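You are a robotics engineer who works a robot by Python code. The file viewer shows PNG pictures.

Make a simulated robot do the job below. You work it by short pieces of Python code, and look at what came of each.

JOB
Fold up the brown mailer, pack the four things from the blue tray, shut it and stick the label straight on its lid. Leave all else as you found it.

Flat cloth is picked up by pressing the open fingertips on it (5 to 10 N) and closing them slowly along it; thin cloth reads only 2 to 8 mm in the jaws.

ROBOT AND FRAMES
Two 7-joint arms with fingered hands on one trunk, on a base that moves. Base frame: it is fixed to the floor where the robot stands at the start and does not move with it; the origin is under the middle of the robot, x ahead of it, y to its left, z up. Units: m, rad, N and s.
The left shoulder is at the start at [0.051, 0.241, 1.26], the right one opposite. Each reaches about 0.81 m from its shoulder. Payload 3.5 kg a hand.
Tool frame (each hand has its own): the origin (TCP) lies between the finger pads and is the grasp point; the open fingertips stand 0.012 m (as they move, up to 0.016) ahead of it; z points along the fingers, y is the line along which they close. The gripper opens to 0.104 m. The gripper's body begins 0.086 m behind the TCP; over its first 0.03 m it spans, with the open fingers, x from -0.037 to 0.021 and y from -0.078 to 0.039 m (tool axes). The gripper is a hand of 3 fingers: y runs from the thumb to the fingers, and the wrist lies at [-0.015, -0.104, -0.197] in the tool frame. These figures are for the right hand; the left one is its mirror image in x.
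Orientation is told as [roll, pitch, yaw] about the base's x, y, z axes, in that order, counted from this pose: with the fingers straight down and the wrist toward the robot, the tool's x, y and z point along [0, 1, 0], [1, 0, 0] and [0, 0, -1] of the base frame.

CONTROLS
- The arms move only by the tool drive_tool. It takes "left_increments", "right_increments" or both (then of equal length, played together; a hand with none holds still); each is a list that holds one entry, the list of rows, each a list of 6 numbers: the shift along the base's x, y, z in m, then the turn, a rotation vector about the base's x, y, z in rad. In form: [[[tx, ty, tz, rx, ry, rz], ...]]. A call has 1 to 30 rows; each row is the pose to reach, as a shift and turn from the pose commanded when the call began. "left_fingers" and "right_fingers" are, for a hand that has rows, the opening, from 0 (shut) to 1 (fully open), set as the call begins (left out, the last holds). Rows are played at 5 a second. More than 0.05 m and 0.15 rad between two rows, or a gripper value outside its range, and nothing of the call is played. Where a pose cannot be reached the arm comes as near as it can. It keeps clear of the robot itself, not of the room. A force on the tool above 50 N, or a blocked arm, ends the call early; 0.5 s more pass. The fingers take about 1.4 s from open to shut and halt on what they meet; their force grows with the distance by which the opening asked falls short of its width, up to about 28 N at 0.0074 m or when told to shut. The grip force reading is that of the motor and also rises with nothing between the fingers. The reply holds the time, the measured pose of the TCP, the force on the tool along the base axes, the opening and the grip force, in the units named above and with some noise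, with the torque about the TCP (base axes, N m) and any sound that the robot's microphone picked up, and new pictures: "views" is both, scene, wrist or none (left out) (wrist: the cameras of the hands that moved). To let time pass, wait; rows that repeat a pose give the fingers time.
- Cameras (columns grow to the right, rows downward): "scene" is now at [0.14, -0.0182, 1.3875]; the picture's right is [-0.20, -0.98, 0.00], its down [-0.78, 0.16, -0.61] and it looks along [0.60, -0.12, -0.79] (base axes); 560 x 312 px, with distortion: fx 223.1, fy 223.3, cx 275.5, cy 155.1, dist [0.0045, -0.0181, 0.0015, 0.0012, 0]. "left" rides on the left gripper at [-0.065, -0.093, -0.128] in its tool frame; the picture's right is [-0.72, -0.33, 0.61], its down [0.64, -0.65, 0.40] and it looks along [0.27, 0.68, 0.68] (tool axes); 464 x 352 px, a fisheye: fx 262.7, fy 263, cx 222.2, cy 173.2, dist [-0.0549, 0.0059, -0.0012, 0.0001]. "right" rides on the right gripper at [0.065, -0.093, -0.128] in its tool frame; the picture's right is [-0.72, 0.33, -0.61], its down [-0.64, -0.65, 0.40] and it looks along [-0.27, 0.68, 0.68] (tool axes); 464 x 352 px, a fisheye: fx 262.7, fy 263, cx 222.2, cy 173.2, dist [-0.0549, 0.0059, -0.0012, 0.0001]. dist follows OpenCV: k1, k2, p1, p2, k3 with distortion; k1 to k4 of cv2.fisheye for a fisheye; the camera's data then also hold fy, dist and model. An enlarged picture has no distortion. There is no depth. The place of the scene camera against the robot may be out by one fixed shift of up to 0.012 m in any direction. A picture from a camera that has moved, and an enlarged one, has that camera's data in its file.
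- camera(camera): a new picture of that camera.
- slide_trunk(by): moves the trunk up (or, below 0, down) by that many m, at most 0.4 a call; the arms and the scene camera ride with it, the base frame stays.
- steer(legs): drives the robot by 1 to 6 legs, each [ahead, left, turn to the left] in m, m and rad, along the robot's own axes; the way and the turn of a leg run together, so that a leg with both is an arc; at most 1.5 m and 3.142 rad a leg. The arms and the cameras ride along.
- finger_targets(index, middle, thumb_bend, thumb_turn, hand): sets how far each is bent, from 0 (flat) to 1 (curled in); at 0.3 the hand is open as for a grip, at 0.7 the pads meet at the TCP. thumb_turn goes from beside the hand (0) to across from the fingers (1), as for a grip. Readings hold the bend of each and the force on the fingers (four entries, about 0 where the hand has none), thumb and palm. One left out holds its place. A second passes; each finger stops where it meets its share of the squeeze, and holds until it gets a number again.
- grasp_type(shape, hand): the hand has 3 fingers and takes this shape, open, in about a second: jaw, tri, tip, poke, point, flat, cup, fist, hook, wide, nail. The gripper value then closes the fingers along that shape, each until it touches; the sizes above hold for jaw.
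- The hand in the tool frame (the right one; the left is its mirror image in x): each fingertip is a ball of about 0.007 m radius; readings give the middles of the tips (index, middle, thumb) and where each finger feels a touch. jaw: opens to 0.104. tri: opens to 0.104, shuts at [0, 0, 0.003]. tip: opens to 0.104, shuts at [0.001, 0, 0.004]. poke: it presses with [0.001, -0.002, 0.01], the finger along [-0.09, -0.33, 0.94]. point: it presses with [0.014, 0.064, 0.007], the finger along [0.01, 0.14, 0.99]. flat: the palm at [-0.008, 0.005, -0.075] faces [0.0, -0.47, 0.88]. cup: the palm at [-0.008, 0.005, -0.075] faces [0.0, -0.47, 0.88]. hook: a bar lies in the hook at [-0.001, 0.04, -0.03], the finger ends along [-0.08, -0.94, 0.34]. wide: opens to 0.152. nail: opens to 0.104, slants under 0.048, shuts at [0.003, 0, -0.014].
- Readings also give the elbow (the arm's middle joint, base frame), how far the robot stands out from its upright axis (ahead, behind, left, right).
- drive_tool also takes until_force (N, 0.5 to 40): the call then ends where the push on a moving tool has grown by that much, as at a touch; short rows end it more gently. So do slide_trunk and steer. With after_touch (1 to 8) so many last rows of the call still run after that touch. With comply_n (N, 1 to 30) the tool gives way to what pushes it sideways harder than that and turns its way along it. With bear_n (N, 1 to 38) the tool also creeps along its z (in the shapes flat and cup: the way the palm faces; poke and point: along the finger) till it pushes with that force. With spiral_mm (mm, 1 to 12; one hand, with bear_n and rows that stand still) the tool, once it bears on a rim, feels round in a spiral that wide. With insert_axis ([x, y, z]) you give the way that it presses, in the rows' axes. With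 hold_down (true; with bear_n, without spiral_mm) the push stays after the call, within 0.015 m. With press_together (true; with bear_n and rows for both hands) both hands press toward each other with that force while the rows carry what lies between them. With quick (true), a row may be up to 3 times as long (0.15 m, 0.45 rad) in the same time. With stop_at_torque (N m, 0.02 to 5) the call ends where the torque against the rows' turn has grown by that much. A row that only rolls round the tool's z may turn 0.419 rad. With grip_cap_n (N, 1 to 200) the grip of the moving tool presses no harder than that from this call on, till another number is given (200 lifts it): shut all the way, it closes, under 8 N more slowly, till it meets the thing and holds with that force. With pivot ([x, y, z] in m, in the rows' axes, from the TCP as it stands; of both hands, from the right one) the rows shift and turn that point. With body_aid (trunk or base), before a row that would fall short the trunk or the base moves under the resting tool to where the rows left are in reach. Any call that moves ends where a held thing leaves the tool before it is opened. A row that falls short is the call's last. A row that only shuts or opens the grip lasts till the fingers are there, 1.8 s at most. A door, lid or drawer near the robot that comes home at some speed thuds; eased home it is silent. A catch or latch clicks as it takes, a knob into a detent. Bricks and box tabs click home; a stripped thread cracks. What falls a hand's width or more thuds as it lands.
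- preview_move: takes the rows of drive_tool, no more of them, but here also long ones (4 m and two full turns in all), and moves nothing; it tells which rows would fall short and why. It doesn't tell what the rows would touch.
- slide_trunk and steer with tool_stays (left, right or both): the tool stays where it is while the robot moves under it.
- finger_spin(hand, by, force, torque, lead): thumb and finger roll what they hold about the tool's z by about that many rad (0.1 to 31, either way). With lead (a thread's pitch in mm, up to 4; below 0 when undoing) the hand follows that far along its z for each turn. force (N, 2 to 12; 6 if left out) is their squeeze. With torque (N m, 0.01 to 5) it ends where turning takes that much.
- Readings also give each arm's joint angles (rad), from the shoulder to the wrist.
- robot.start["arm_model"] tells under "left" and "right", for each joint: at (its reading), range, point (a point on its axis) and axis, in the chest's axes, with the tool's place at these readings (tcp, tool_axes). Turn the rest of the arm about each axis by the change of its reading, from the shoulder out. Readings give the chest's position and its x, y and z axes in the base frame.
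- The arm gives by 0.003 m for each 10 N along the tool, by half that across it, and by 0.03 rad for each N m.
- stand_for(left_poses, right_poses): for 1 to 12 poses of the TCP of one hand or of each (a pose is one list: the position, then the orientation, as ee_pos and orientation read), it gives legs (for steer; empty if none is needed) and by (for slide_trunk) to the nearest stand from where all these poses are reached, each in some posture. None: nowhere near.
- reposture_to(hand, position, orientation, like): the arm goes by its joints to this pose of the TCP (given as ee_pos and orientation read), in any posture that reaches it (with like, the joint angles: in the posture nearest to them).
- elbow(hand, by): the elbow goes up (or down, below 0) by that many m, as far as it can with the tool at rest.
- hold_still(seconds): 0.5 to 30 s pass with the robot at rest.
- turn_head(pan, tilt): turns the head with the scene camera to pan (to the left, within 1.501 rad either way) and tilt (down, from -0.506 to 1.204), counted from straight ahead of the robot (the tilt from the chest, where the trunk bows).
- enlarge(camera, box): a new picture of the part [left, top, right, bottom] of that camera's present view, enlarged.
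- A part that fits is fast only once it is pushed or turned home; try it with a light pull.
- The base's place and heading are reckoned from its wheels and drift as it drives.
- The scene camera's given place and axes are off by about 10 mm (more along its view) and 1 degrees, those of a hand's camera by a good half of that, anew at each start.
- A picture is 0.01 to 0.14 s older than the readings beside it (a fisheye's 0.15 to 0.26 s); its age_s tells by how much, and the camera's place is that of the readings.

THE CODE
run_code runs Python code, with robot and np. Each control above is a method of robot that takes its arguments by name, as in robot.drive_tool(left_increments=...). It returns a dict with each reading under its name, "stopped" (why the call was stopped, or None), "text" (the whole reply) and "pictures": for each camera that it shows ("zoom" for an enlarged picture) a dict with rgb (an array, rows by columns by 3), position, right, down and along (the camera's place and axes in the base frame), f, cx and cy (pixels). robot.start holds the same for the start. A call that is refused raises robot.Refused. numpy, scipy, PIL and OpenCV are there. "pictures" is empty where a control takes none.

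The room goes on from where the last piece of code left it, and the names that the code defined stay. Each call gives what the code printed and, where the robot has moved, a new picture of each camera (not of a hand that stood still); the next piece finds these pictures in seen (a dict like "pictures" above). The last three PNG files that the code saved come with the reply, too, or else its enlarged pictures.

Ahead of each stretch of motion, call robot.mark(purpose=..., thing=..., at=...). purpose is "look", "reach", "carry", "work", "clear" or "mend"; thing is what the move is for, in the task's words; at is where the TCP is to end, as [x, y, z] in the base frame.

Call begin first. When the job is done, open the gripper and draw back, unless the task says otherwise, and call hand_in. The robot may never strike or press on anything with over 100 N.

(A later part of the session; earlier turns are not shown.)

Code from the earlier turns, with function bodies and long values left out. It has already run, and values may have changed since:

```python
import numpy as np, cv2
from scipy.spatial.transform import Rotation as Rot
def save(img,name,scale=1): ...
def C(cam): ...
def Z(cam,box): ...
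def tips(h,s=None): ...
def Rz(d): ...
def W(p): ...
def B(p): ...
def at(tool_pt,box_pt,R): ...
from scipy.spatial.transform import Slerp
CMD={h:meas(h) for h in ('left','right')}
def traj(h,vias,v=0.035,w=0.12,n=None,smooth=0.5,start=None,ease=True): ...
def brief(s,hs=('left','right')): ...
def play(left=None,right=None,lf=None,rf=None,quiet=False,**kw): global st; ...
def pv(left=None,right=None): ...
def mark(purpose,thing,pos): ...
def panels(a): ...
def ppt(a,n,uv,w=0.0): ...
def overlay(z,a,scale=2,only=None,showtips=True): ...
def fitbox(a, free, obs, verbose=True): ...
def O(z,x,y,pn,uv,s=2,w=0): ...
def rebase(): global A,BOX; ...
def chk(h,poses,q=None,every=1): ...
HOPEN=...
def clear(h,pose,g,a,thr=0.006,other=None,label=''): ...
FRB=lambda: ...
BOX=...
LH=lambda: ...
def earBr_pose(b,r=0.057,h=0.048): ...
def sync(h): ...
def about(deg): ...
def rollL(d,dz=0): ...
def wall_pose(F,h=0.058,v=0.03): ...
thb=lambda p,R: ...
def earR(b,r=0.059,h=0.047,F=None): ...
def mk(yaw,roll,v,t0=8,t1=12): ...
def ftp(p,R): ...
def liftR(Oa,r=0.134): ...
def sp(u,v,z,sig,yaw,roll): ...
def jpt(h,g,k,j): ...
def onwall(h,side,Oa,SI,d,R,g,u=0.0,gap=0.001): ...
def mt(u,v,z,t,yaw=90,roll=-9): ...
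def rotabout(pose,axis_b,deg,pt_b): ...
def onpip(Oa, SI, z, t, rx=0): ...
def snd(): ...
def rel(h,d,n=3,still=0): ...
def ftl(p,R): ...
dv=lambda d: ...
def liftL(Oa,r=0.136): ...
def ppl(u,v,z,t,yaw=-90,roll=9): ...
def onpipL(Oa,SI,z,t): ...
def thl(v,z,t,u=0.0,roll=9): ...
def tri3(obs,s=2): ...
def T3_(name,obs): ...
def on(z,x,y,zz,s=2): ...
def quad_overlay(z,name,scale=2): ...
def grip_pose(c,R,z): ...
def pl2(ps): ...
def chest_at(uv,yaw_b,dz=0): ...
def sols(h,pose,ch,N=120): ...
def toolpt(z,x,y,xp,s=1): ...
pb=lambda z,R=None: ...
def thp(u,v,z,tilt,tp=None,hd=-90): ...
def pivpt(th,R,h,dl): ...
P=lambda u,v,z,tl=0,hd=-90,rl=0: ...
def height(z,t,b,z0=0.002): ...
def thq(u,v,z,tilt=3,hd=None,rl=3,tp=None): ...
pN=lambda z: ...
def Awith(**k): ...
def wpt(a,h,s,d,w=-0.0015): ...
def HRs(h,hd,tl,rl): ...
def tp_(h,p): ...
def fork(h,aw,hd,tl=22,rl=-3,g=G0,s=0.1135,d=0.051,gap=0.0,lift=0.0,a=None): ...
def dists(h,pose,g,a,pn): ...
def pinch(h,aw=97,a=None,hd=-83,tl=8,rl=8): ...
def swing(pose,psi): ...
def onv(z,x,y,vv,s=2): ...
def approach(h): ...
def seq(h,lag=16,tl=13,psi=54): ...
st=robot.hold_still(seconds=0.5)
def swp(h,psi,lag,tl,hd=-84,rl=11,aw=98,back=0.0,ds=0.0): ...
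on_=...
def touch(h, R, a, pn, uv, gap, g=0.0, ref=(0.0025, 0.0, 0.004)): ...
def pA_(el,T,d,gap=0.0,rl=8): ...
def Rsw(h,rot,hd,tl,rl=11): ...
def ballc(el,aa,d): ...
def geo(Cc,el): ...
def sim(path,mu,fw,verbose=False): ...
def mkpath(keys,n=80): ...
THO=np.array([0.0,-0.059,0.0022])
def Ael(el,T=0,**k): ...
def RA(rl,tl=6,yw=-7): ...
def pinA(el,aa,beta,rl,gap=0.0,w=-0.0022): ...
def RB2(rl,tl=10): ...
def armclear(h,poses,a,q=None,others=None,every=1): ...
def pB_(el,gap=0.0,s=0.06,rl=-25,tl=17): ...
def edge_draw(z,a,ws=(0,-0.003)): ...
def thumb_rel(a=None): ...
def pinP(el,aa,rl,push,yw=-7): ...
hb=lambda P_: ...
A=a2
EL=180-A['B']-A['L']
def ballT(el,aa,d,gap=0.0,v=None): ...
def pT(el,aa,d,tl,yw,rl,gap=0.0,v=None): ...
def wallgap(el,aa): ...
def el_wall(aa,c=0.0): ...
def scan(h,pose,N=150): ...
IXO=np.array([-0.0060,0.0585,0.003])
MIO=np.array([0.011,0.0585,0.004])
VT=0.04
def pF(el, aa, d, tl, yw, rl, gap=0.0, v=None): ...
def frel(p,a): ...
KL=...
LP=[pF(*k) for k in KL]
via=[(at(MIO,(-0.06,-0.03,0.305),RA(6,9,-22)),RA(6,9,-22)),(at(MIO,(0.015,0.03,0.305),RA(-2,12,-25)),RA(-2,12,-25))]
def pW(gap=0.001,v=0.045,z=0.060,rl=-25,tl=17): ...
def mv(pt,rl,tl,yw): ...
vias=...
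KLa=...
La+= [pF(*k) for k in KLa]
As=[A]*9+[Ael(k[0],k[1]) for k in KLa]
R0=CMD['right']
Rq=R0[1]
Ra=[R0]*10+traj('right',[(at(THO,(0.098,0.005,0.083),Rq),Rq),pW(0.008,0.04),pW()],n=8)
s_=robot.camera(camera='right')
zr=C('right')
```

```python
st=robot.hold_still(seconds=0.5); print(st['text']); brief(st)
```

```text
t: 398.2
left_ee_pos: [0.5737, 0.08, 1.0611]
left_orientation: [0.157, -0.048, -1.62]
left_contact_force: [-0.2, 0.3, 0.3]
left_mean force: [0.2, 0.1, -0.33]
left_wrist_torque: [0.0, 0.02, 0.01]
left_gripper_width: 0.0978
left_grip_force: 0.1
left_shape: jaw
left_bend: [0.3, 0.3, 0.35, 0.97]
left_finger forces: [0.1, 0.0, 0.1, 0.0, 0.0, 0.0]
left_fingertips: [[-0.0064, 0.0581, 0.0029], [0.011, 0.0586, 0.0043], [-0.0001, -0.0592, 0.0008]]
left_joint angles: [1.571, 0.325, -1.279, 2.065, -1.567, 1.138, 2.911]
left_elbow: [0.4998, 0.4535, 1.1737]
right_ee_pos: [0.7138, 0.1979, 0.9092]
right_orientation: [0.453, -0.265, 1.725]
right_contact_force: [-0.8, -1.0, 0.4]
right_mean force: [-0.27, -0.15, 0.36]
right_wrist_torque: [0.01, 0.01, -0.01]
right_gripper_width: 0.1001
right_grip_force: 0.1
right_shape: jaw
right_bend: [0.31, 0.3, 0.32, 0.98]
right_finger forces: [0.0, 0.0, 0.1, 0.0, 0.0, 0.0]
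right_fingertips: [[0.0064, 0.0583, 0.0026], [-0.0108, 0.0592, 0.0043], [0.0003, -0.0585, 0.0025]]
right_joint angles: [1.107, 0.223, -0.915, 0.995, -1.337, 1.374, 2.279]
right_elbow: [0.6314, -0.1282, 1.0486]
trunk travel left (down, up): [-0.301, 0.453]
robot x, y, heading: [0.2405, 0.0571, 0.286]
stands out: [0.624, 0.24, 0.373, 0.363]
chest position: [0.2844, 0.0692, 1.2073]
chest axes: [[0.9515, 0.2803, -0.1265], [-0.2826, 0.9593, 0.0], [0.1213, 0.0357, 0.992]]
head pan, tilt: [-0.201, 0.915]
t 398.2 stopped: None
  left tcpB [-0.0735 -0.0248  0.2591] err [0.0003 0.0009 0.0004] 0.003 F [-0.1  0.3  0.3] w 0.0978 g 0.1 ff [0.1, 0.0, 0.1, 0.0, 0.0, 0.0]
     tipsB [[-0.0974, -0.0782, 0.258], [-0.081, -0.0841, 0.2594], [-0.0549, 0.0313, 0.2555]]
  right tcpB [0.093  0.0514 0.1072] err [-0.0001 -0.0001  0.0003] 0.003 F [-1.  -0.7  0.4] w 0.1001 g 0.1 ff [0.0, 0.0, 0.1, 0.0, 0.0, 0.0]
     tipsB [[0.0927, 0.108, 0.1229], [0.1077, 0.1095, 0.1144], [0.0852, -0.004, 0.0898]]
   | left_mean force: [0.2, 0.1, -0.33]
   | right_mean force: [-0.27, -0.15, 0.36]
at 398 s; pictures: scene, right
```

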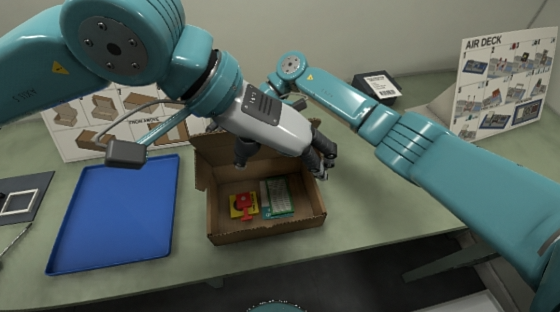

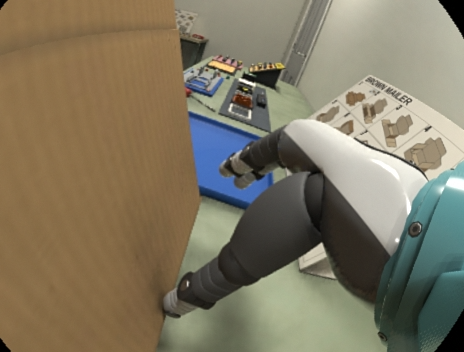

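```python
mark('mend','tuck flap of the mailer lid',La[-1][0])
play(left=La,right=Ra)
print(st['left_bend'],st['right_bend'],st['left_fingertips'],st['right_fingertips']); snd()
a=Ael(24,11)
zs=Z('scene',[170,130,370,290]); save(overlay(zs,a,only=on_),'s1.png')
zl=C('left'); save(overlay(zl,a,only=on_),'s2.png')
zr=C('right'); save(overlay(zr,a,only=on_),'s3.png')
```

```text
t 403.2 stopped: None
  left tcpB [-0.0819  0.0971  0.1503] err [ 0.002  -0.0002 -0.001 ] 0.002 F [0.4 0.5 0.1] w 0.0971 g 0.1 ff [0.2, 0.0, 0.0, 0.1, 0.0, 0.0]
     tipsB [[-0.1124, 0.0477, 0.158], [-0.0969, 0.0397, 0.1575], [-0.0569, 0.1494, 0.1384]]
  right tcpB [0.1008 0.0993 0.0773] err [-0.0004 -0.0015  0.0005] 0.003 F [-0.1  0.4 -0.4] w 0.1001 g 0.1 ff [0.1, 0.1, 0.0, 0.1, 0.1, 0.1]
     tipsB [[0.101, 0.1558, 0.0931], [0.116, 0.1572, 0.0846], [0.0924, 0.044, 0.0598]]
   | left_touch: [[-0.0097, 0.0649, 0.007], -, -]
   | left joints allow a turn about the tool's z of: [3.84, -0.524]
   | right joints allow a turn about the tool's z of: [0.524, -0.175]
[0.3, 0.3, 0.35, 0.98] [0.31, 0.3, 0.32, 0.98] [[-0.0064, 0.0581, 0.0029], [0.011, 0.0586, 0.0043], [-0.0001, -0.0592, 0.0008]] [[0.0064, 0.0583, 0.0026], [-0.0108, 0.0592, 0.0043], [0.0003, -0.0585, 0.0025]]
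SOUND: []
at 404 s; pictures: scene, right, left, s1.png, s2.png, s3.png
```

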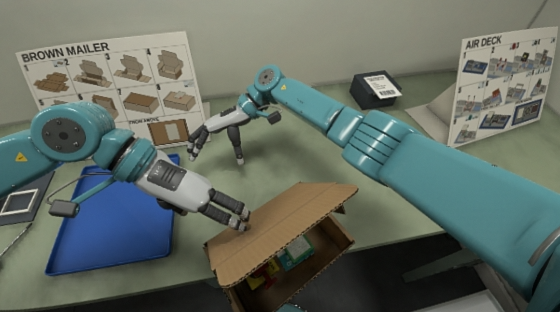

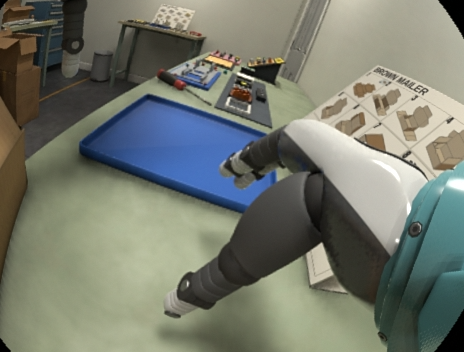

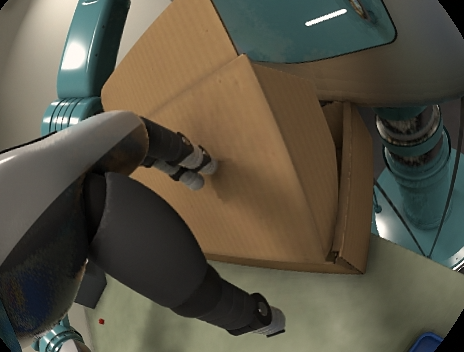

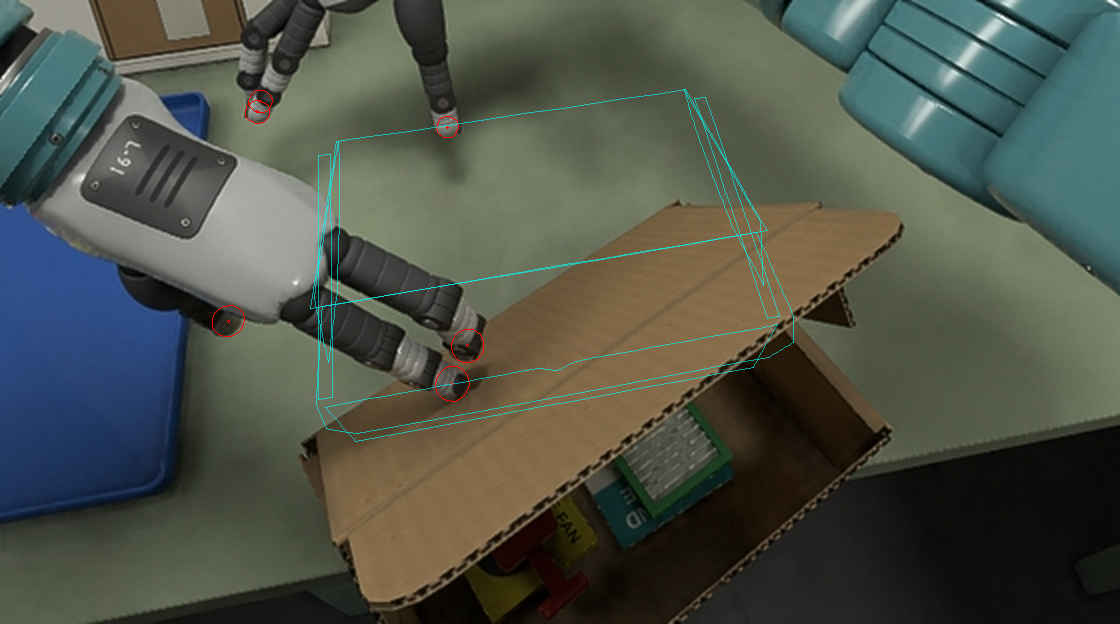

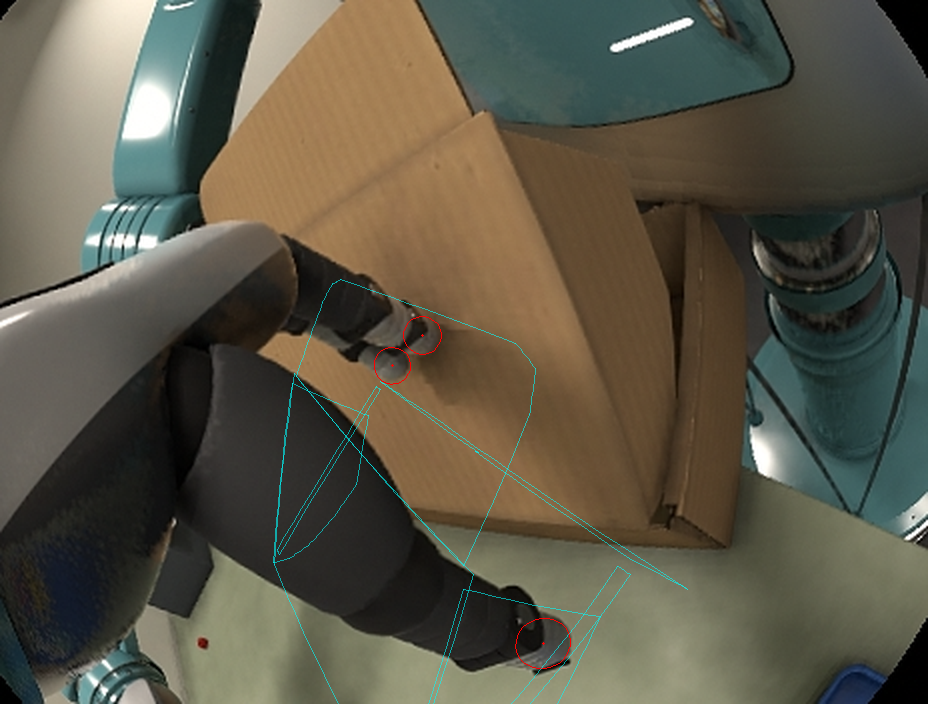

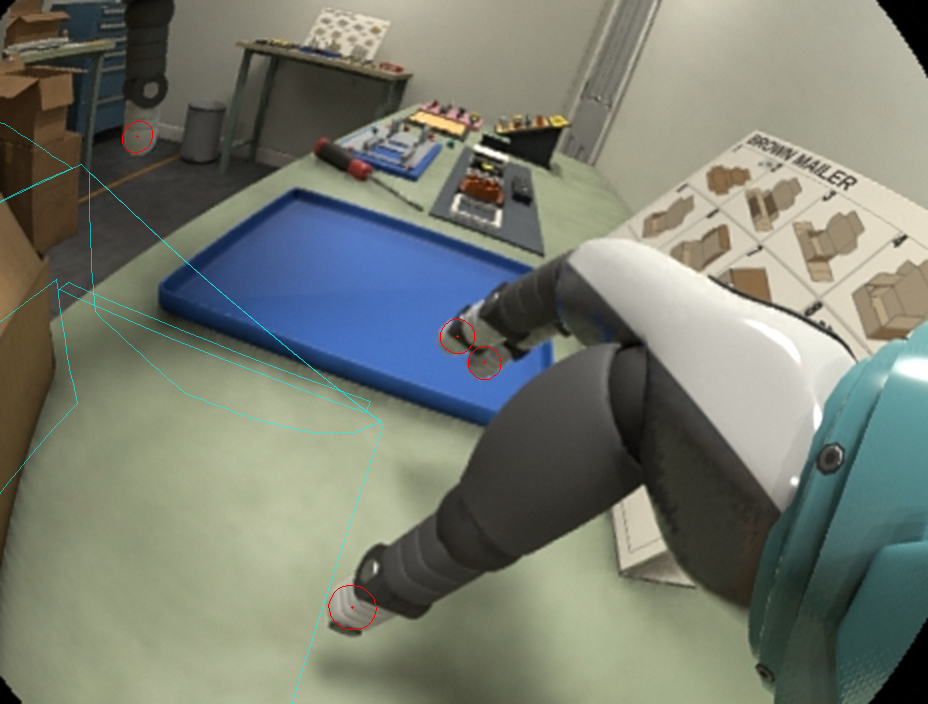

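```python
zs=Z('scene',[190,170,380,312]); save(zs['rgb'],'s1.png',2)
zl=Z('left',[210,30,410,290]); save(zl['rgb'],'s2.png',2)
zl0=C('left'); zs0=C('scene'); zr0=C('right'); save(zs0['rgb'],'s3.png',2)
```

```text
at 407 s; pictures: s1.png, s2.png, s3.png
```

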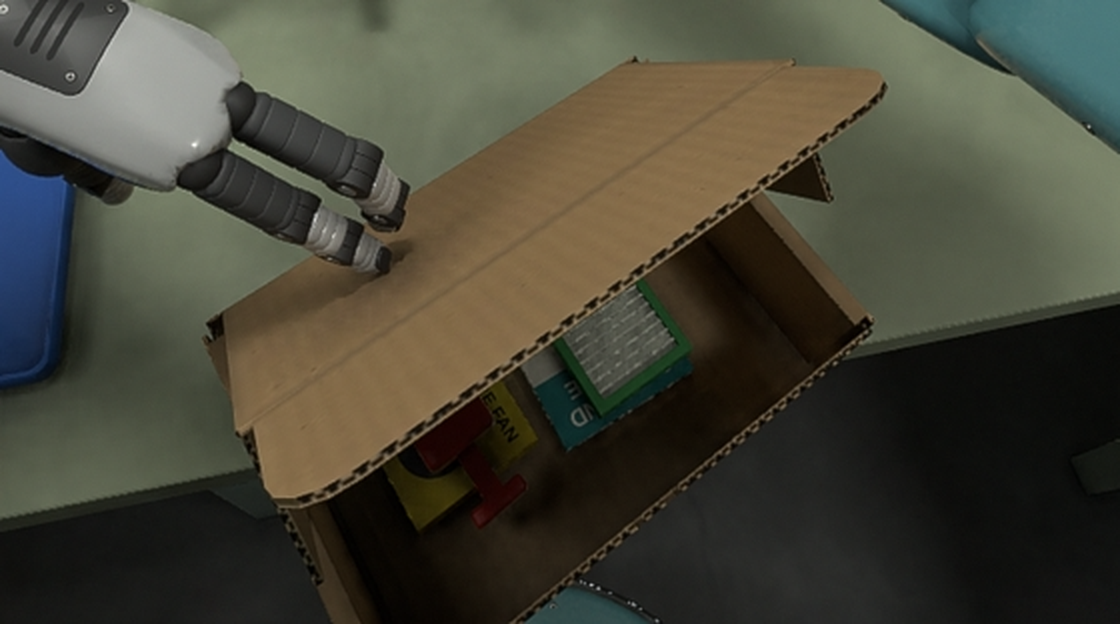

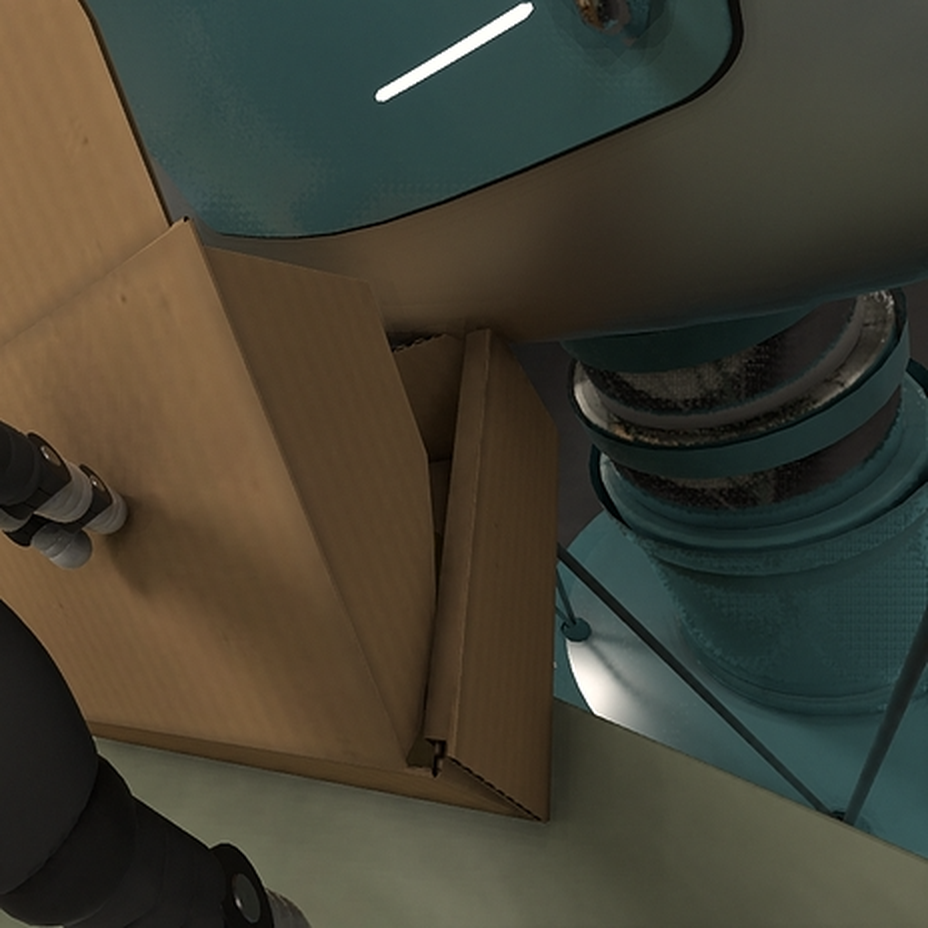

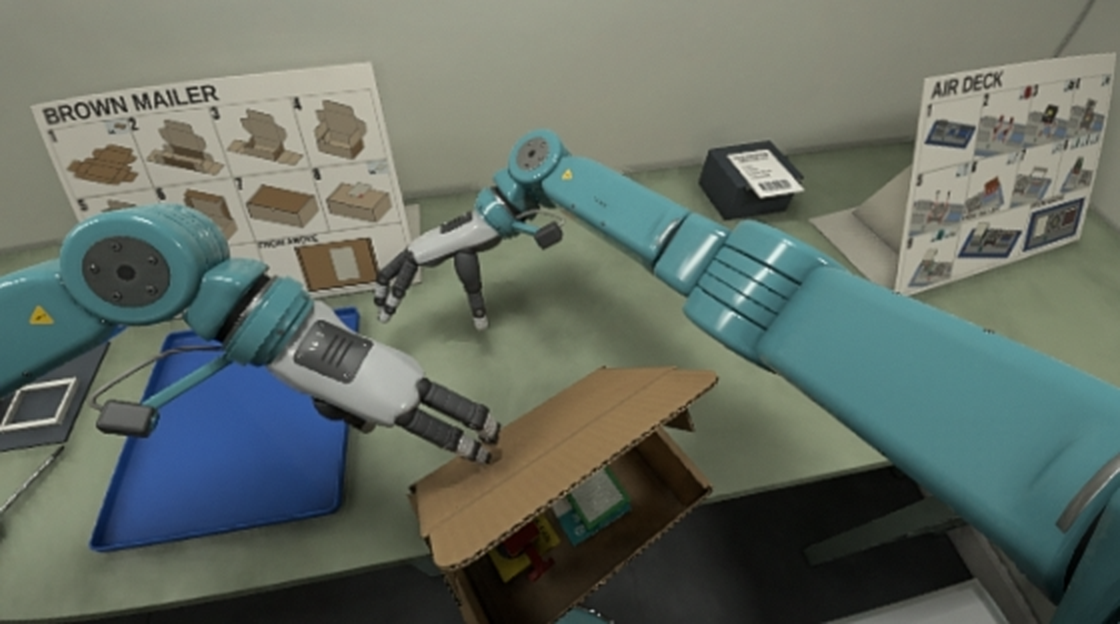

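```python
w_=-0.003
obs=[O(zs,790,61,'L',(0.3085,-0.1125),w=w_),O(zs,237,431,'L',(0.3085,0.1125),w=w_),O(zs,222,314,'L',(0.155,0.1125),w=w_),O(zs,632,64,'L',(0.155,-0.1125),w=w_),
O(zs,300,499,'T',(0.378,0.089),w=w_),O(zs,863,324,'F',(-0.154,-0.1205)),O(zs,829,200,'Wr',(0.2788,-0.178),w=-0.0015),O(zs,320,583,'Wl',(0.2788,0.178),w=-0.0015),
O(zl,186,220,'L',(0.3085,0.1125),w=w_),O(zl,405,763,'L',(0.155,0.1125),w=w_),O(zl,372,282,'Wl',(0.2788,0.178),w=w_)]
a3=fitbox(Awith(du=-0.13,rz=22,L=30),['du','dv','rz','L','T','Wl','Wr'],obs)
print('el',180-a3['B']-a3['L'])
a4=fitbox(a3,['du','dv','rz','L','T','Wl','Wr','ry','dz'],obs)
on2=on_+['Ol','B']
save(overlay(zs,a3,only=on2,showtips=False),'s1.png'); save(overlay(zl,a3,only=on2,showtips=False),'s2.png'); save(overlay(zr0,a3,only=on2+['Or']),'s3.png')
print('edge',on(zs,1119,292,-0.003),on(zs,860,342,-0.003),on(zs,0,518,-0.003),on(zs,250,468,-0.003),on(zl,556,697,-0.003),on(zl,927,857,-0.003))
```

```text
{'du': -0.1291, 'dv': -0.0138, 'rz': 23.4346, 'L': 37.86, 'T': 1.0223, 'Wl': 88.6142, 'Wr': 87.1418} res mm [0.6 1.8 0.6 4.4 8.9 5.2 1.3 0.3 1.5 4.3 0.5]
el 56.328599999999994
{'du': -0.1301, 'dv': -0.0137, 'rz': 23.3134, 'L': 39.0666, 'T': 0.5747, 'Wl': 89.064, 'Wr': 87.0752, 'ry': 0.8476, 'dz': 0.003} res mm [0.7 2.3 1.7 4.5 8.2 5.1 1.6 0.2 1.9 4.  1.2]
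edge [-0.1442 -0.3232 -0.003 ] [-0.143  -0.1794 -0.003 ] [-0.1439  0.2441 -0.003 ] [-0.1442  0.1292 -0.003 ] [-0.1445  0.1108 -0.003 ] [-0.1447  0.1974 -0.003 ]
at 407 s; pictures: s1.png, s2.png, s3.png
```

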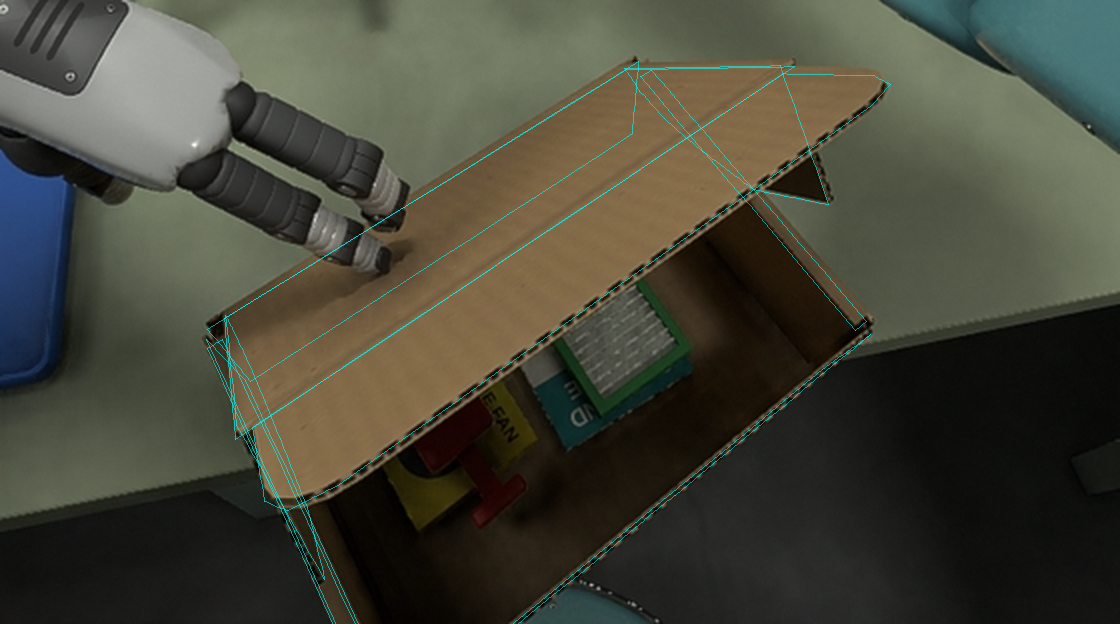

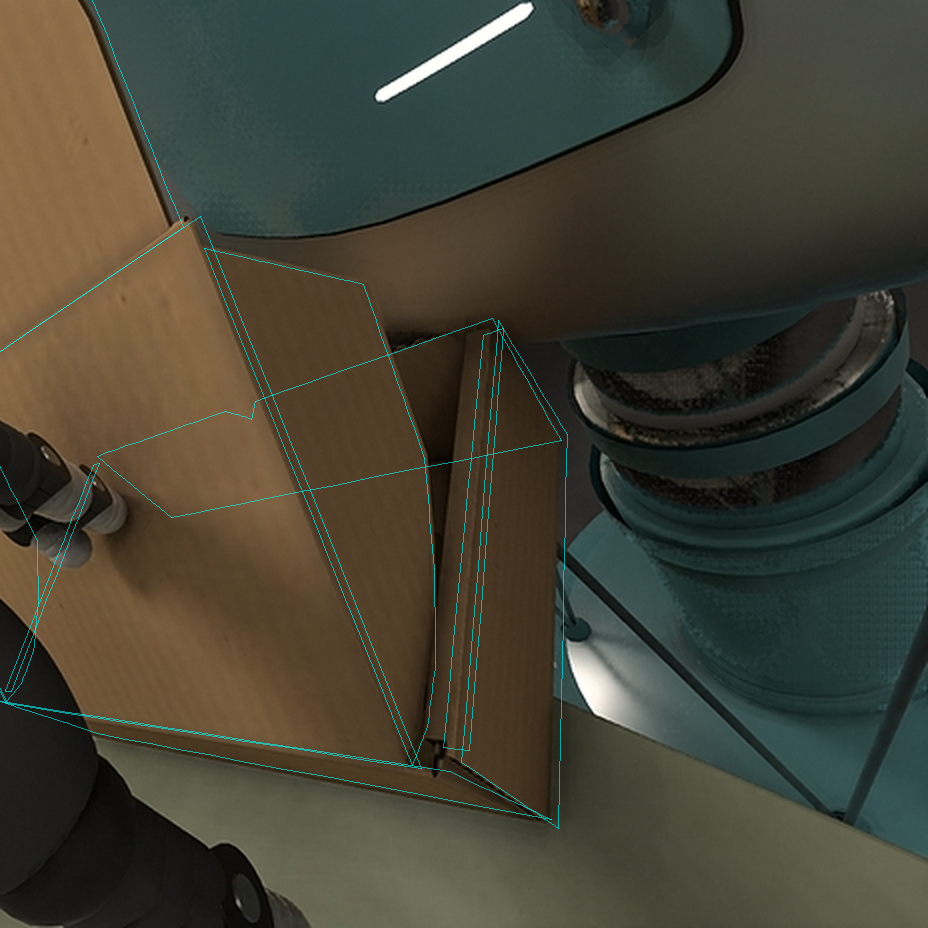

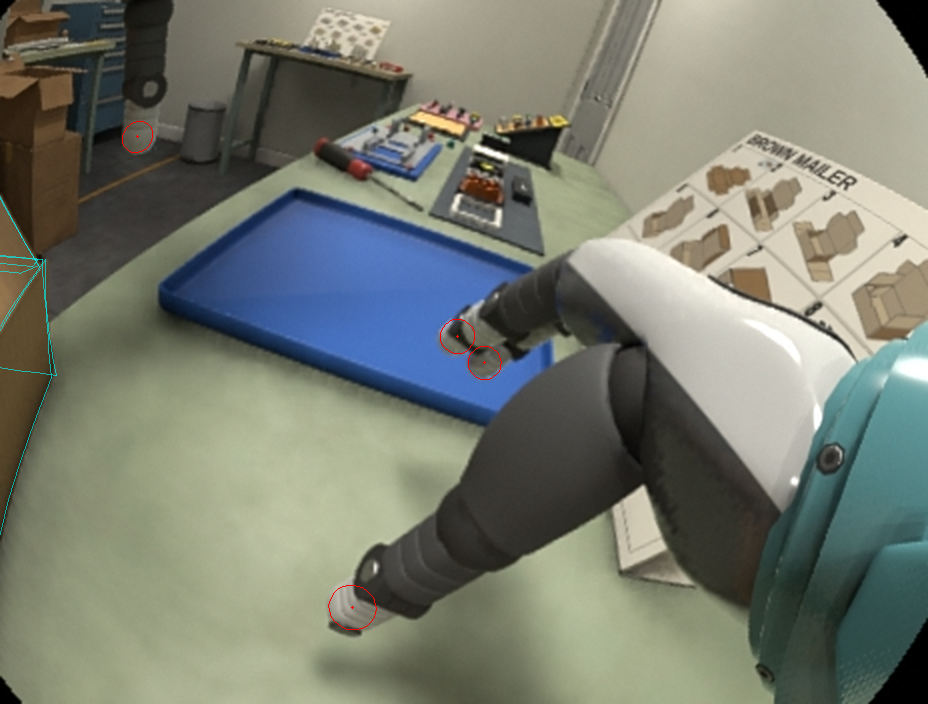

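```python
OLD=dict(o=BOX['o'].copy(),yaw=BOX['yaw']); A_old=dict(A)
obs2=[o for i,o in enumerate(obs) if i not in (4,)]+[O(zl,549,822,'Ol',(0.079,0.1235),w=-0.003)]
print(panels(a3)['Ol'][1].round(4).tolist())
a3=fitbox(a3,['du','dv','rz','L','Wl','Wr'],[o for i,o in enumerate(obs) if i!=4])
A=dict(a3); rebase(); EL=180-A['B']-A['L']; print(BOX,EL)
def Wo(p): return OLD['o']+Rz(OLD['yaw'])@np.array(p,float)
def Bo(p): return (np.array(p)-OLD['o'])@Rz(OLD['yaw'])
print('left tips',B(tips('left')).round(3),'right',B(tips('right')).round(3))
GP=np.array([-0.052,-0.121,0.058])
for tl,rl in ((15,10),(20,15),(25,20),(30,15)):
    R=HRs('right',-90,tl,rl); 
    print(tl,rl,'wrist',B(W(GP)+R@np.array([-0.015,-0.104,-0.197])).round(3))
    for e in (EL,67): clear('right',(W(GP),R),0.35,Ael(e),0.012,label=f'   el {e:.0f}')
```

```text
[[-0.08, 0.124, 0.0], [0.08, 0.124, 0.0], [0.08, 0.1985, 0.0], [-0.08, 0.1985, 0.0]]
{'du': -0.1282, 'dv': -0.0154, 'rz': 23.7632, 'L': 38.0555, 'Wl': 86.9346, 'Wr': 88.7121} res mm [1.9 0.5 1.3 4.  4.5 0.8 0.8 0.6 3.2 0.7]
{'o': array([0.5185, 0.0744, 0.802 ]), 'yaw': 39.25577095465549} 56.13309999999999
left tips [[0.04  0.051 0.158]
 [0.051 0.038 0.158]
 [0.132 0.122 0.138]] right [[ 0.279  0.064  0.093]
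 [ 0.293  0.06   0.085]
 [ 0.226 -0.035  0.06 ]]
15 10 wrist [-0.066 -0.272  0.221]
   el 56 {'m_prox|Wr': 4, 'palm|Wr': 5, 'i_dist|Ir': 10, 'i_mid|Ir': 10, 'i_mid|Sr': 11, 'i_mid|F': 12, 'i_dist|Sr': 12, 'i_tip|Ir': 12}
   el 67 {'i_dist|Ir': 10, 'i_mid|Ir': 10, 'i_mid|Sr': 11, 'i_mid|F': 12, 'i_dist|Sr': 12, 'i_tip|Ir': 12}
20 15 wrist [-0.076 -0.286  0.206]
   el 56 {'i_dist|Ir': 9, 'i_mid|Ir': 9, 'i_mid|F': 10, 'i_dist|Sr': 10, 'i_mid|Sr': 10, 'i_dist|F': 11, 't_tip|Or': 11, 'm_prox|Wr': 11, 'i_tip|Ir': 12}
   el 67 {'i_dist|Ir': 9, 'i_mid|Ir': 9, 'i_mid|F': 10, 'i_dist|Sr': 10, 'i_mid|Sr': 10, 'i_dist|F': 11, 't_tip|Or': 11, 'i_tip|Ir': 12}
25 20 wrist [-0.084 -0.299  0.19 ]
   el 56 {'i_dist|Ir': 7, 'i_mid|Ir': 7, 'i_mid|F': 8, 'i_dist|Sr': 8, 'i_mid|Sr': 8, 'i_dist|F': 9, 't_tip|Or': 10, 'i_dist|eFr': 11, 'i_mid|eFr': 11, 'i_tip|Ir': 11, 'm_tip|Ir': 12}
   el 67 {'i_dist|Ir': 7, 'i_mid|Ir': 7, 'i_mid|F': 8, 'i_dist|Sr': 8, 'i_mid|Sr': 8, 'i_dist|F': 9, 't_tip|Or': 10, 'i_dist|eFr': 11, 'i_mid|eFr': 11, 'i_tip|Ir': 11, 'm_tip|Ir': 12}
30 15 wrist [-0.068 -0.31   0.176]
   el 56 {'i_dist|Ir': 6, 'i_dist|Sr': 7, 'i_mid|Sr': 7, 'i_mid|Ir': 7, 't_tip|Or': 9, 'i_dist|F': 10, 'i_dist|eFr': 10, 'i_tip|Ir': 10, 'i_mid|F': 11, 'i_mid|eFr': 11, 'm_tip|Ir': 11, 't_dist|Or': 12}
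   el 67 {'i_dist|Ir': 6, 'i_dist|Sr': 7, 'i_mid|Sr': 7, 'i_mid|Ir': 7, 't_tip|Or': 9, 'i_dist|F': 10, 'i_dist|eFr': 10, 'i_tip|Ir': 10, 'i_mid|F': 11, 'i_mid|eFr': 11, 'm_tip|Ir': 11, 't_dist|Or': 12}
at 407 s; pictures: none, as the robot has not moved
```

```python
RG=HRs('right',-90,12,16); GP=np.array([-0.050,-0.121,0.058])
hov=(W(GP+[-0.012,-0.008,0.045]),RG)
Rq=CMD['right'][1]; slr=Slerp([0,1],Rot.from_matrix([Rq,RG]))
vr=[(Wo((0.095,-0.02,0.10)),slr(0.1).as_matrix()),(Wo((0.06,-0.19,0.125)),slr(0.4).as_matrix()),(Wo((-0.07,-0.235,0.125)),slr(0.85).as_matrix()),(W(GP+[-0.015,-0.04,0.055]),RG),hov]
Rr=traj('right',vr,v=[0.04,0.045,0.045,0.03,0.02],w=0.12,smooth=0.5)
p,Rl=CMD['left']; pl=B(p)
vl=[(W(pl+[0.025,0,0.008]),Rl),(W(pl+[0.055,0.0,0.035]),Rl),(W(pl+[0.06,0.01,0.12]),Rl),(Wo((-0.01,0.10,0.325)),Rl)]
Lr=traj('left',vl,v=[0.01,0.02,0.035,0.03],n=len(Rr))
print(len(Rr))
for i in range(len(Rr)):
    g=max(0.38,1-0.62*(i+1)/5)
    clear('left',Lr[i],1.0,Ael(min(69,EL+2.5*i)),0.015,other=('right',Rr[i],g),label=f'L{i}')
    clear('right',Rr[i],g,A,0.02,label='      R')
armclear('right',Rr,A,every=2); chk('left',Lr,every=4)
r=pv(left=Lr,right=Rr)
```

```text
16
L0 {'i_tip|L': 5, 'i_dist|L': 8, 'm_tip|L': 12, 'm_dist|L': 14}
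      R {}
L1 {'i_tip|L': 7, 'i_dist|L': 10, 'm_tip|L': 14}
      R {}
L2 {'i_tip|L': 9, 'i_dist|L': 12}
      R {}
L3 {'i_tip|L': 11, 'i_dist|L': 14}
      R {}
L4 {}
      R {}
L5 {}
      R {}
L6 {}
      R {}
L7 {}
      R {}
L8 {}
      R {}
L9 {}
      R {}
L10 {}
      R {}
L11 {}
      R {}
L12 {}
      R {}
L13 {}
      R {'m_mid|Wr': 13, 'm_dist|Wr': 15}
L14 {}
      R {'m_mid|Wr': 16, 'm_dist|Wr': 19}
L15 {}
      R {}
0 e0.0000 [ 1.13  0.1  -0.94  0.79 -1.35  1.34  2.17] fore [ 0.258 -0.179  0.218] [-0.018 -0.214  0.233] axis dist 0.103
2 e0.0000 [ 1.08  0.31 -0.9   1.02 -1.31  1.41  2.17] fore [ 0.223 -0.243  0.235] [-0.054 -0.269  0.228] axis dist 0.152
4 e0.0000 [ 1.03  0.52 -0.84  1.19 -1.26  1.48  2.09] fore [ 0.177 -0.306  0.253] [-0.1   -0.316  0.231] axis dist 0.203
6 e0.0000 [ 0.97  0.72 -0.76  1.31 -1.2   1.56  1.94] fore [ 0.123 -0.369  0.271] [-0.153 -0.354  0.243] axis dist 0.253
8 e0.0001 [ 0.78  0.97 -0.65  1.59 -1.12  1.52  1.78] fore [ 0.047 -0.389  0.284] [-0.23  -0.382  0.257] axis dist 0.281
10 e0.0000 [ 0.42  1.3  -0.49  1.95 -0.98  1.29  1.5 ] fore [-0.046 -0.37   0.29 ] [-0.322 -0.397  0.312] axis dist 0.268
12 e0.0000 [ 0.2   1.49 -0.47  2.19 -0.95  1.01  1.36] fore [-0.086 -0.323  0.285] [-0.344 -0.399  0.358] axis dist 0.227
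14 e0.0000 [ 0.18  1.44 -0.51  2.32 -1.1   0.91  1.46] fore [-0.096 -0.281  0.274] [-0.341 -0.395  0.34 ] axis dist 0.188
15 e0.0000 [ 0.19  1.41 -0.53  2.33 -1.16  0.9   1.51] fore [-0.095 -0.272  0.272] [-0.339 -0.393  0.33 ] axis dist 0.179
0 0.0000 [ 1.17  0.76 -1.22  2.1  -1.33  1.12  2.26] elb [0.19 0.45 0.29] wr [0.199 0.172 0.327] cam [0.13  0.213 0.257]
4 0.0002 [ 1.2   0.75 -1.19  2.02 -1.27  1.17  2.19] elb [0.2  0.45 0.3 ] wr [0.224 0.172 0.337] cam [0.155 0.213 0.268]
8 0.0000 [ 1.29  0.75 -1.12  1.95 -1.16  1.27  2.19] elb [0.21 0.44 0.32] wr [0.252 0.174 0.383] cam [0.183 0.216 0.313]
12 0.0000 [ 1.45  0.7  -1.05  1.9  -1.04  1.38  2.29] elb [0.22 0.43 0.36] wr [0.259 0.17  0.461] cam [0.19  0.212 0.392]
15 0.0002 [ 1.55  0.6  -1.05  1.78 -1.01  1.42  2.33] elb [0.23 0.39 0.38] wr [0.264 0.145 0.5  ] cam [0.195 0.187 0.43 ]
PREVIEW 16 rows: every row is in reach
left fingertips at the last pose, as now bent (base frame): [[0.585, 0.162, 1.134], [0.601, 0.158, 1.134], [0.611, 0.274, 1.115]]
right fingertips at the last pose, as now bent (base frame): [[0.51, -0.027, 0.912], [0.521, -0.015, 0.916], [0.591, -0.107, 0.891]]
at 409 s; pictures: scene
```

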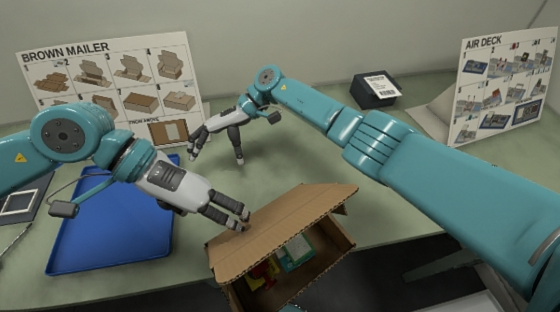

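```python
vr[3]=(W(GP+[-0.024,-0.04,0.052]),RG); hov=(W(GP+[-0.013,-0.004,0.042]),RG); vr[4]=hov
Rr=traj('right',vr,v=[0.04,0.045,0.045,0.03,0.02],w=0.12,smooth=0.5)
Lr=traj('left',vl,v=[0.01,0.02,0.035,0.03],n=len(Rr))
for i in range(len(Rr)-5,len(Rr)): clear('right',Rr[i],0.38,A,0.025,label='      R')
r=pv(left=Lr,right=Rr)
if 'every row' in r['text']:
    mark('mend','brown mailer',hov[0])
    play(left=Lr,right=Rr,rf=0.38); snd()
    zs=Z('scene',[190,150,400,312]); save(overlay(zs,A,only=on2),'s1.png')
    zr=C('right'); save(overlay(zr,A,only=on2+['Or']),'s2.png')
```

```text
R {}
      R {'m_mid|Wr': 22, 'm_dist|Wr': 24}
      R {'m_mid|Wr': 20, 'm_dist|Wr': 22}
      R {'m_mid|Wr': 22, 'i_tip|Sr': 23, 'i_tip|F': 24, 'i_tip|Ir': 24, 'm_dist|Wr': 24, 'm_prox|Wr': 25}
      R {'i_tip|F': 23, 't_tip|Or': 24, 'i_tip|Sr': 24, 't_tip|Sr': 25, 'i_tip|Ir': 25}
PREVIEW 16 rows: every row is in reach
left fingertips at the last pose, as now bent (base frame): [[0.585, 0.161, 1.134], [0.601, 0.158, 1.134], [0.611, 0.274, 1.115]]
right fingertips at the last pose, as now bent (base frame): [[0.507, -0.024, 0.909], [0.518, -0.012, 0.913], [0.588, -0.105, 0.888]]
t 415.6 stopped: None
  left tcpB [0.1542 0.0594 0.3247] err [-0.0005  0.0014 -0.0003] 0.001 F [ 0.3  0.1 -0.3] w 0.0978 g 0.1 ff [0.0, 0.1, 0.1, 0.0, 0.0, 0.1]
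     tipsB [[0.1058, 0.0257, 0.3325], [0.1173, 0.0129, 0.3319], [0.1981, 0.0973, 0.3128]]
  right tcpB [-0.0631 -0.125   0.0988] err [-0.0001 -0.     -0.0012] 0.003 F [ 0.4 -0.7  0.1] w 0.0399 g 0.0 ff [0.0, 0.1, 0.0, 0.1, 0.1, 0.1]
     tipsB [[-0.0693, -0.0971, 0.0982], [-0.0528, -0.0978, 0.1033], [-0.061, -0.15, 0.09]]
   | left joints allow a turn about the tool's z of: [5.411, -0.524]
   | right joints allow a turn about the tool's z of: [0.698, -1.92]
SOUND: []
at 416 s; pictures: scene, right, left, s1.png, s2.png
```

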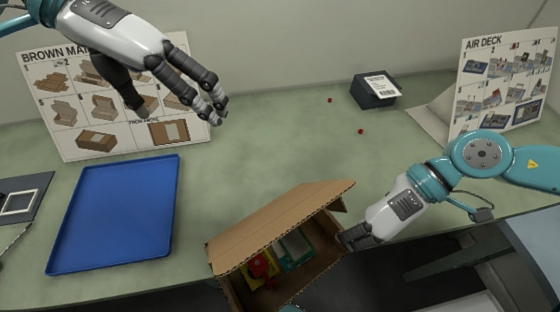

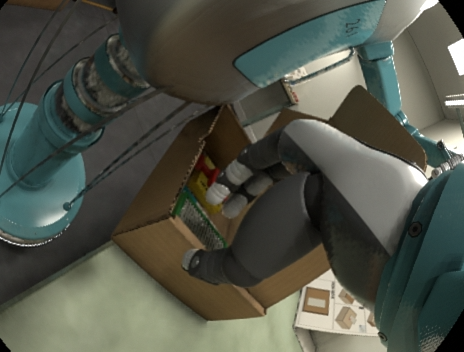

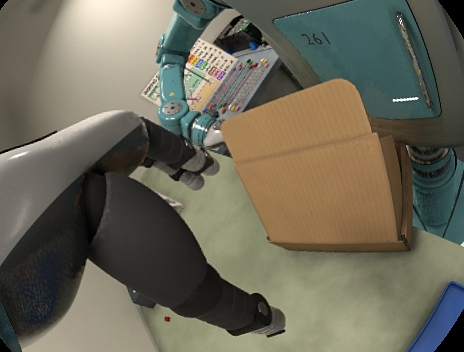

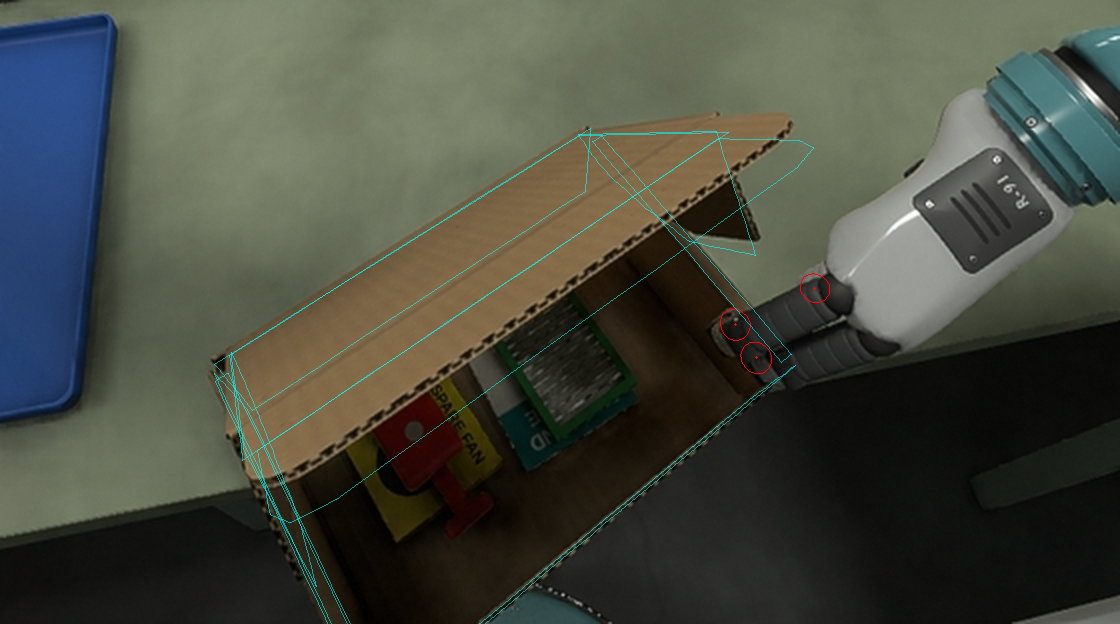

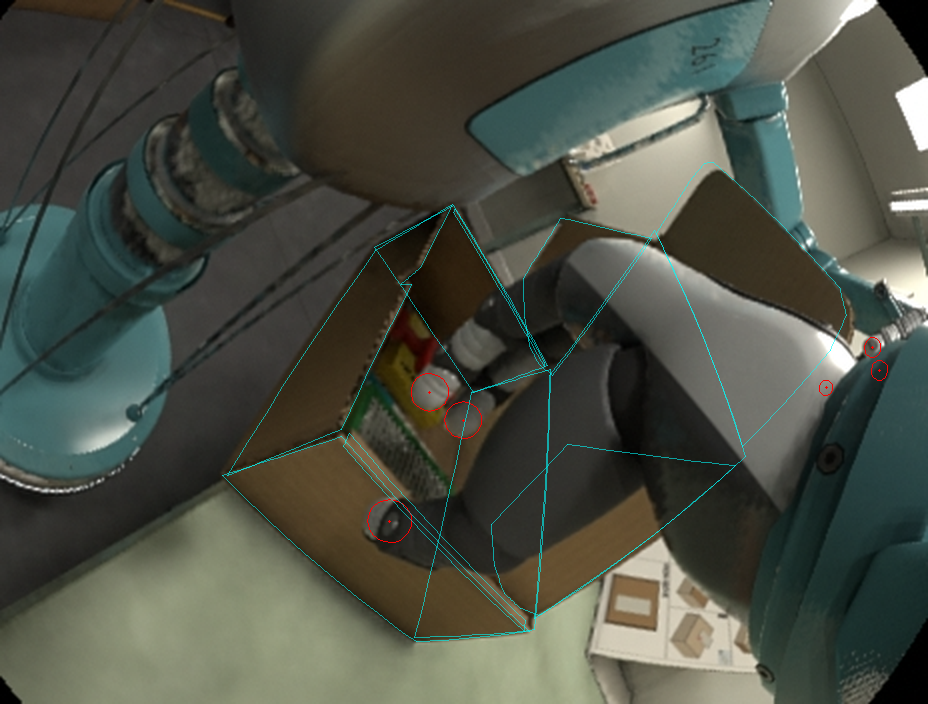

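```python
G=(W(GP),RG)
rows=traj('right',[G],v=0.016,n=4)
mark('mend','brown mailer',G[0])
play(right=rows)
if not st['stopped'] and max(st['right_finger forces'])<1:
    play(right=[CMD['right']]*2,rf=0.0,grip_cap_n=16)
    zr=C('right'); save(overlay(zr,A,only=on2+['Or']),'s2.png')
```

```text
t 417.2 stopped: None
  left tcpB [0.1543 0.059  0.325 ] err [-0.0002  0.0005  0.0001] 0.001 F [ 0.1 -0.6 -0.4] w 0.0978 g 0.0 ff [0.0, 0.1, 0.1, 0.1, 0.0, 0.0]
     tipsB [[0.1058, 0.0254, 0.3328], [0.1174, 0.0126, 0.3322], [0.1983, 0.0969, 0.3131]]
  right tcpB [-0.0519 -0.1214  0.0574] err [-0.0019 -0.0004 -0.0006] 0.005 F [-0.3 -0.8 -0.3] w 0.0399 g 0.0 ff [0.0, 0.0, 0.0, 0.0, 0.1, 0.1]
     tipsB [[-0.0581, -0.0935, 0.0569], [-0.0416, -0.0942, 0.062], [-0.0498, -0.1463, 0.0486]]
   | right joints allow a turn about the tool's z of: [0.698, -2.443]
t 419.6 stopped: None
  left tcpB [0.1542 0.0591 0.3251] err [-0.0003  0.0006  0.0002] 0.001 F [-0.1  0.1 -0.1] w 0.0978 g 0.1 ff [0.0, 0.0, 0.0, 0.1, 0.1, 0.0]
     tipsB [[0.1058, 0.0255, 0.3329], [0.1173, 0.0127, 0.3323], [0.1982, 0.0969, 0.3132]]
  right tcpB [-0.0521 -0.1213  0.0577] err [-0.0014 -0.0002 -0.0001] 0.002 F [ 0.3  0.2 -0.1] w 0.005 g 15.6 ff [10.4, 4.6, 0.0, 0.0, 14.6, 0.1]
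     tipsB [[-0.057, -0.113, 0.0536], [-0.0409, -0.1116, 0.0587], [-0.0506, -0.1309, 0.0528]]
   | left_mean force: [0.04, 0.25, 0.15]
   | right_mean force: [-0.17, 0.07, 0.33]
   | right_touch: [[0.0063, 0.0038, 0.0026], [-0.0106, 0.0041, 0.0034], [0.0008, -0.0054, 0.0042]]
   | right joints allow a turn about the tool's z of: [0.698, -2.443]
at 420 s; pictures: scene, right, s2.png
```

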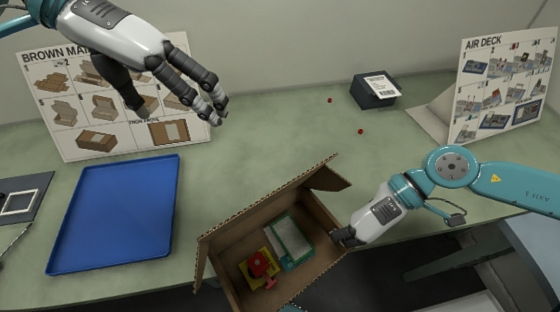

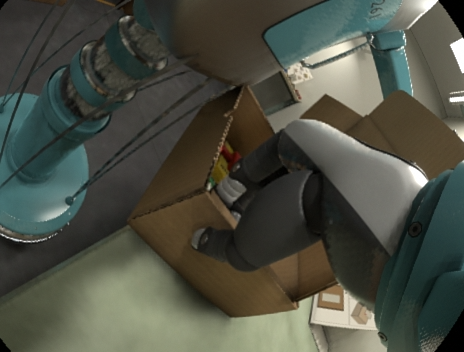

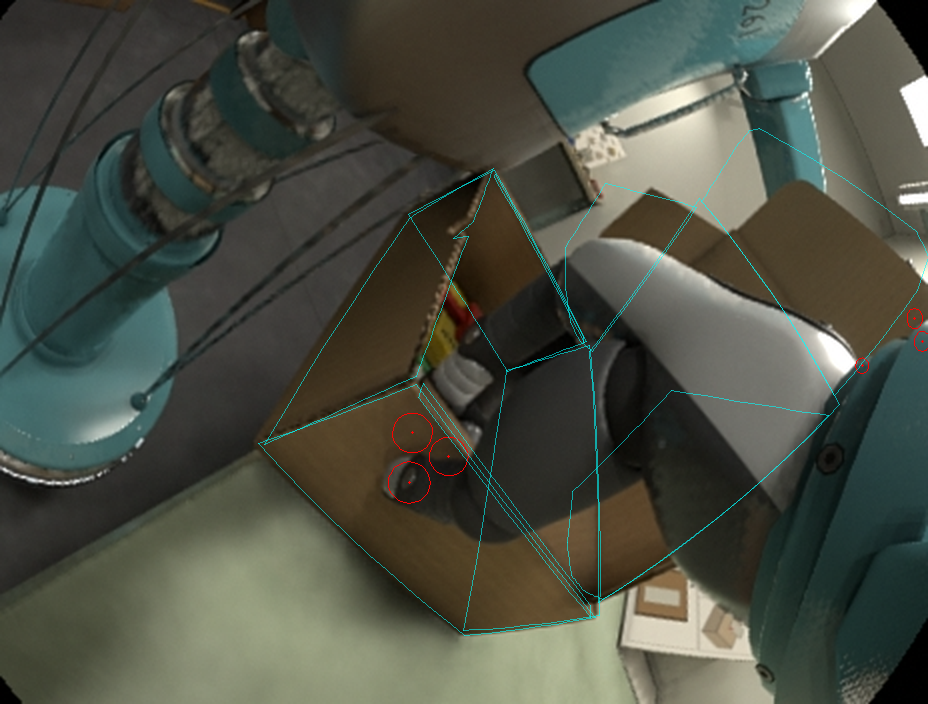

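```python
zs=Z('scene',[180,140,400,312]); save(overlay(zs,A,only=on2),'s1.png')
zl=Z('left',[200,60,460,300]); save(overlay(zl,A,only=on2+['Or']),'s2.png')
```

```text
at 422 s; pictures: s1.png, s2.png
```

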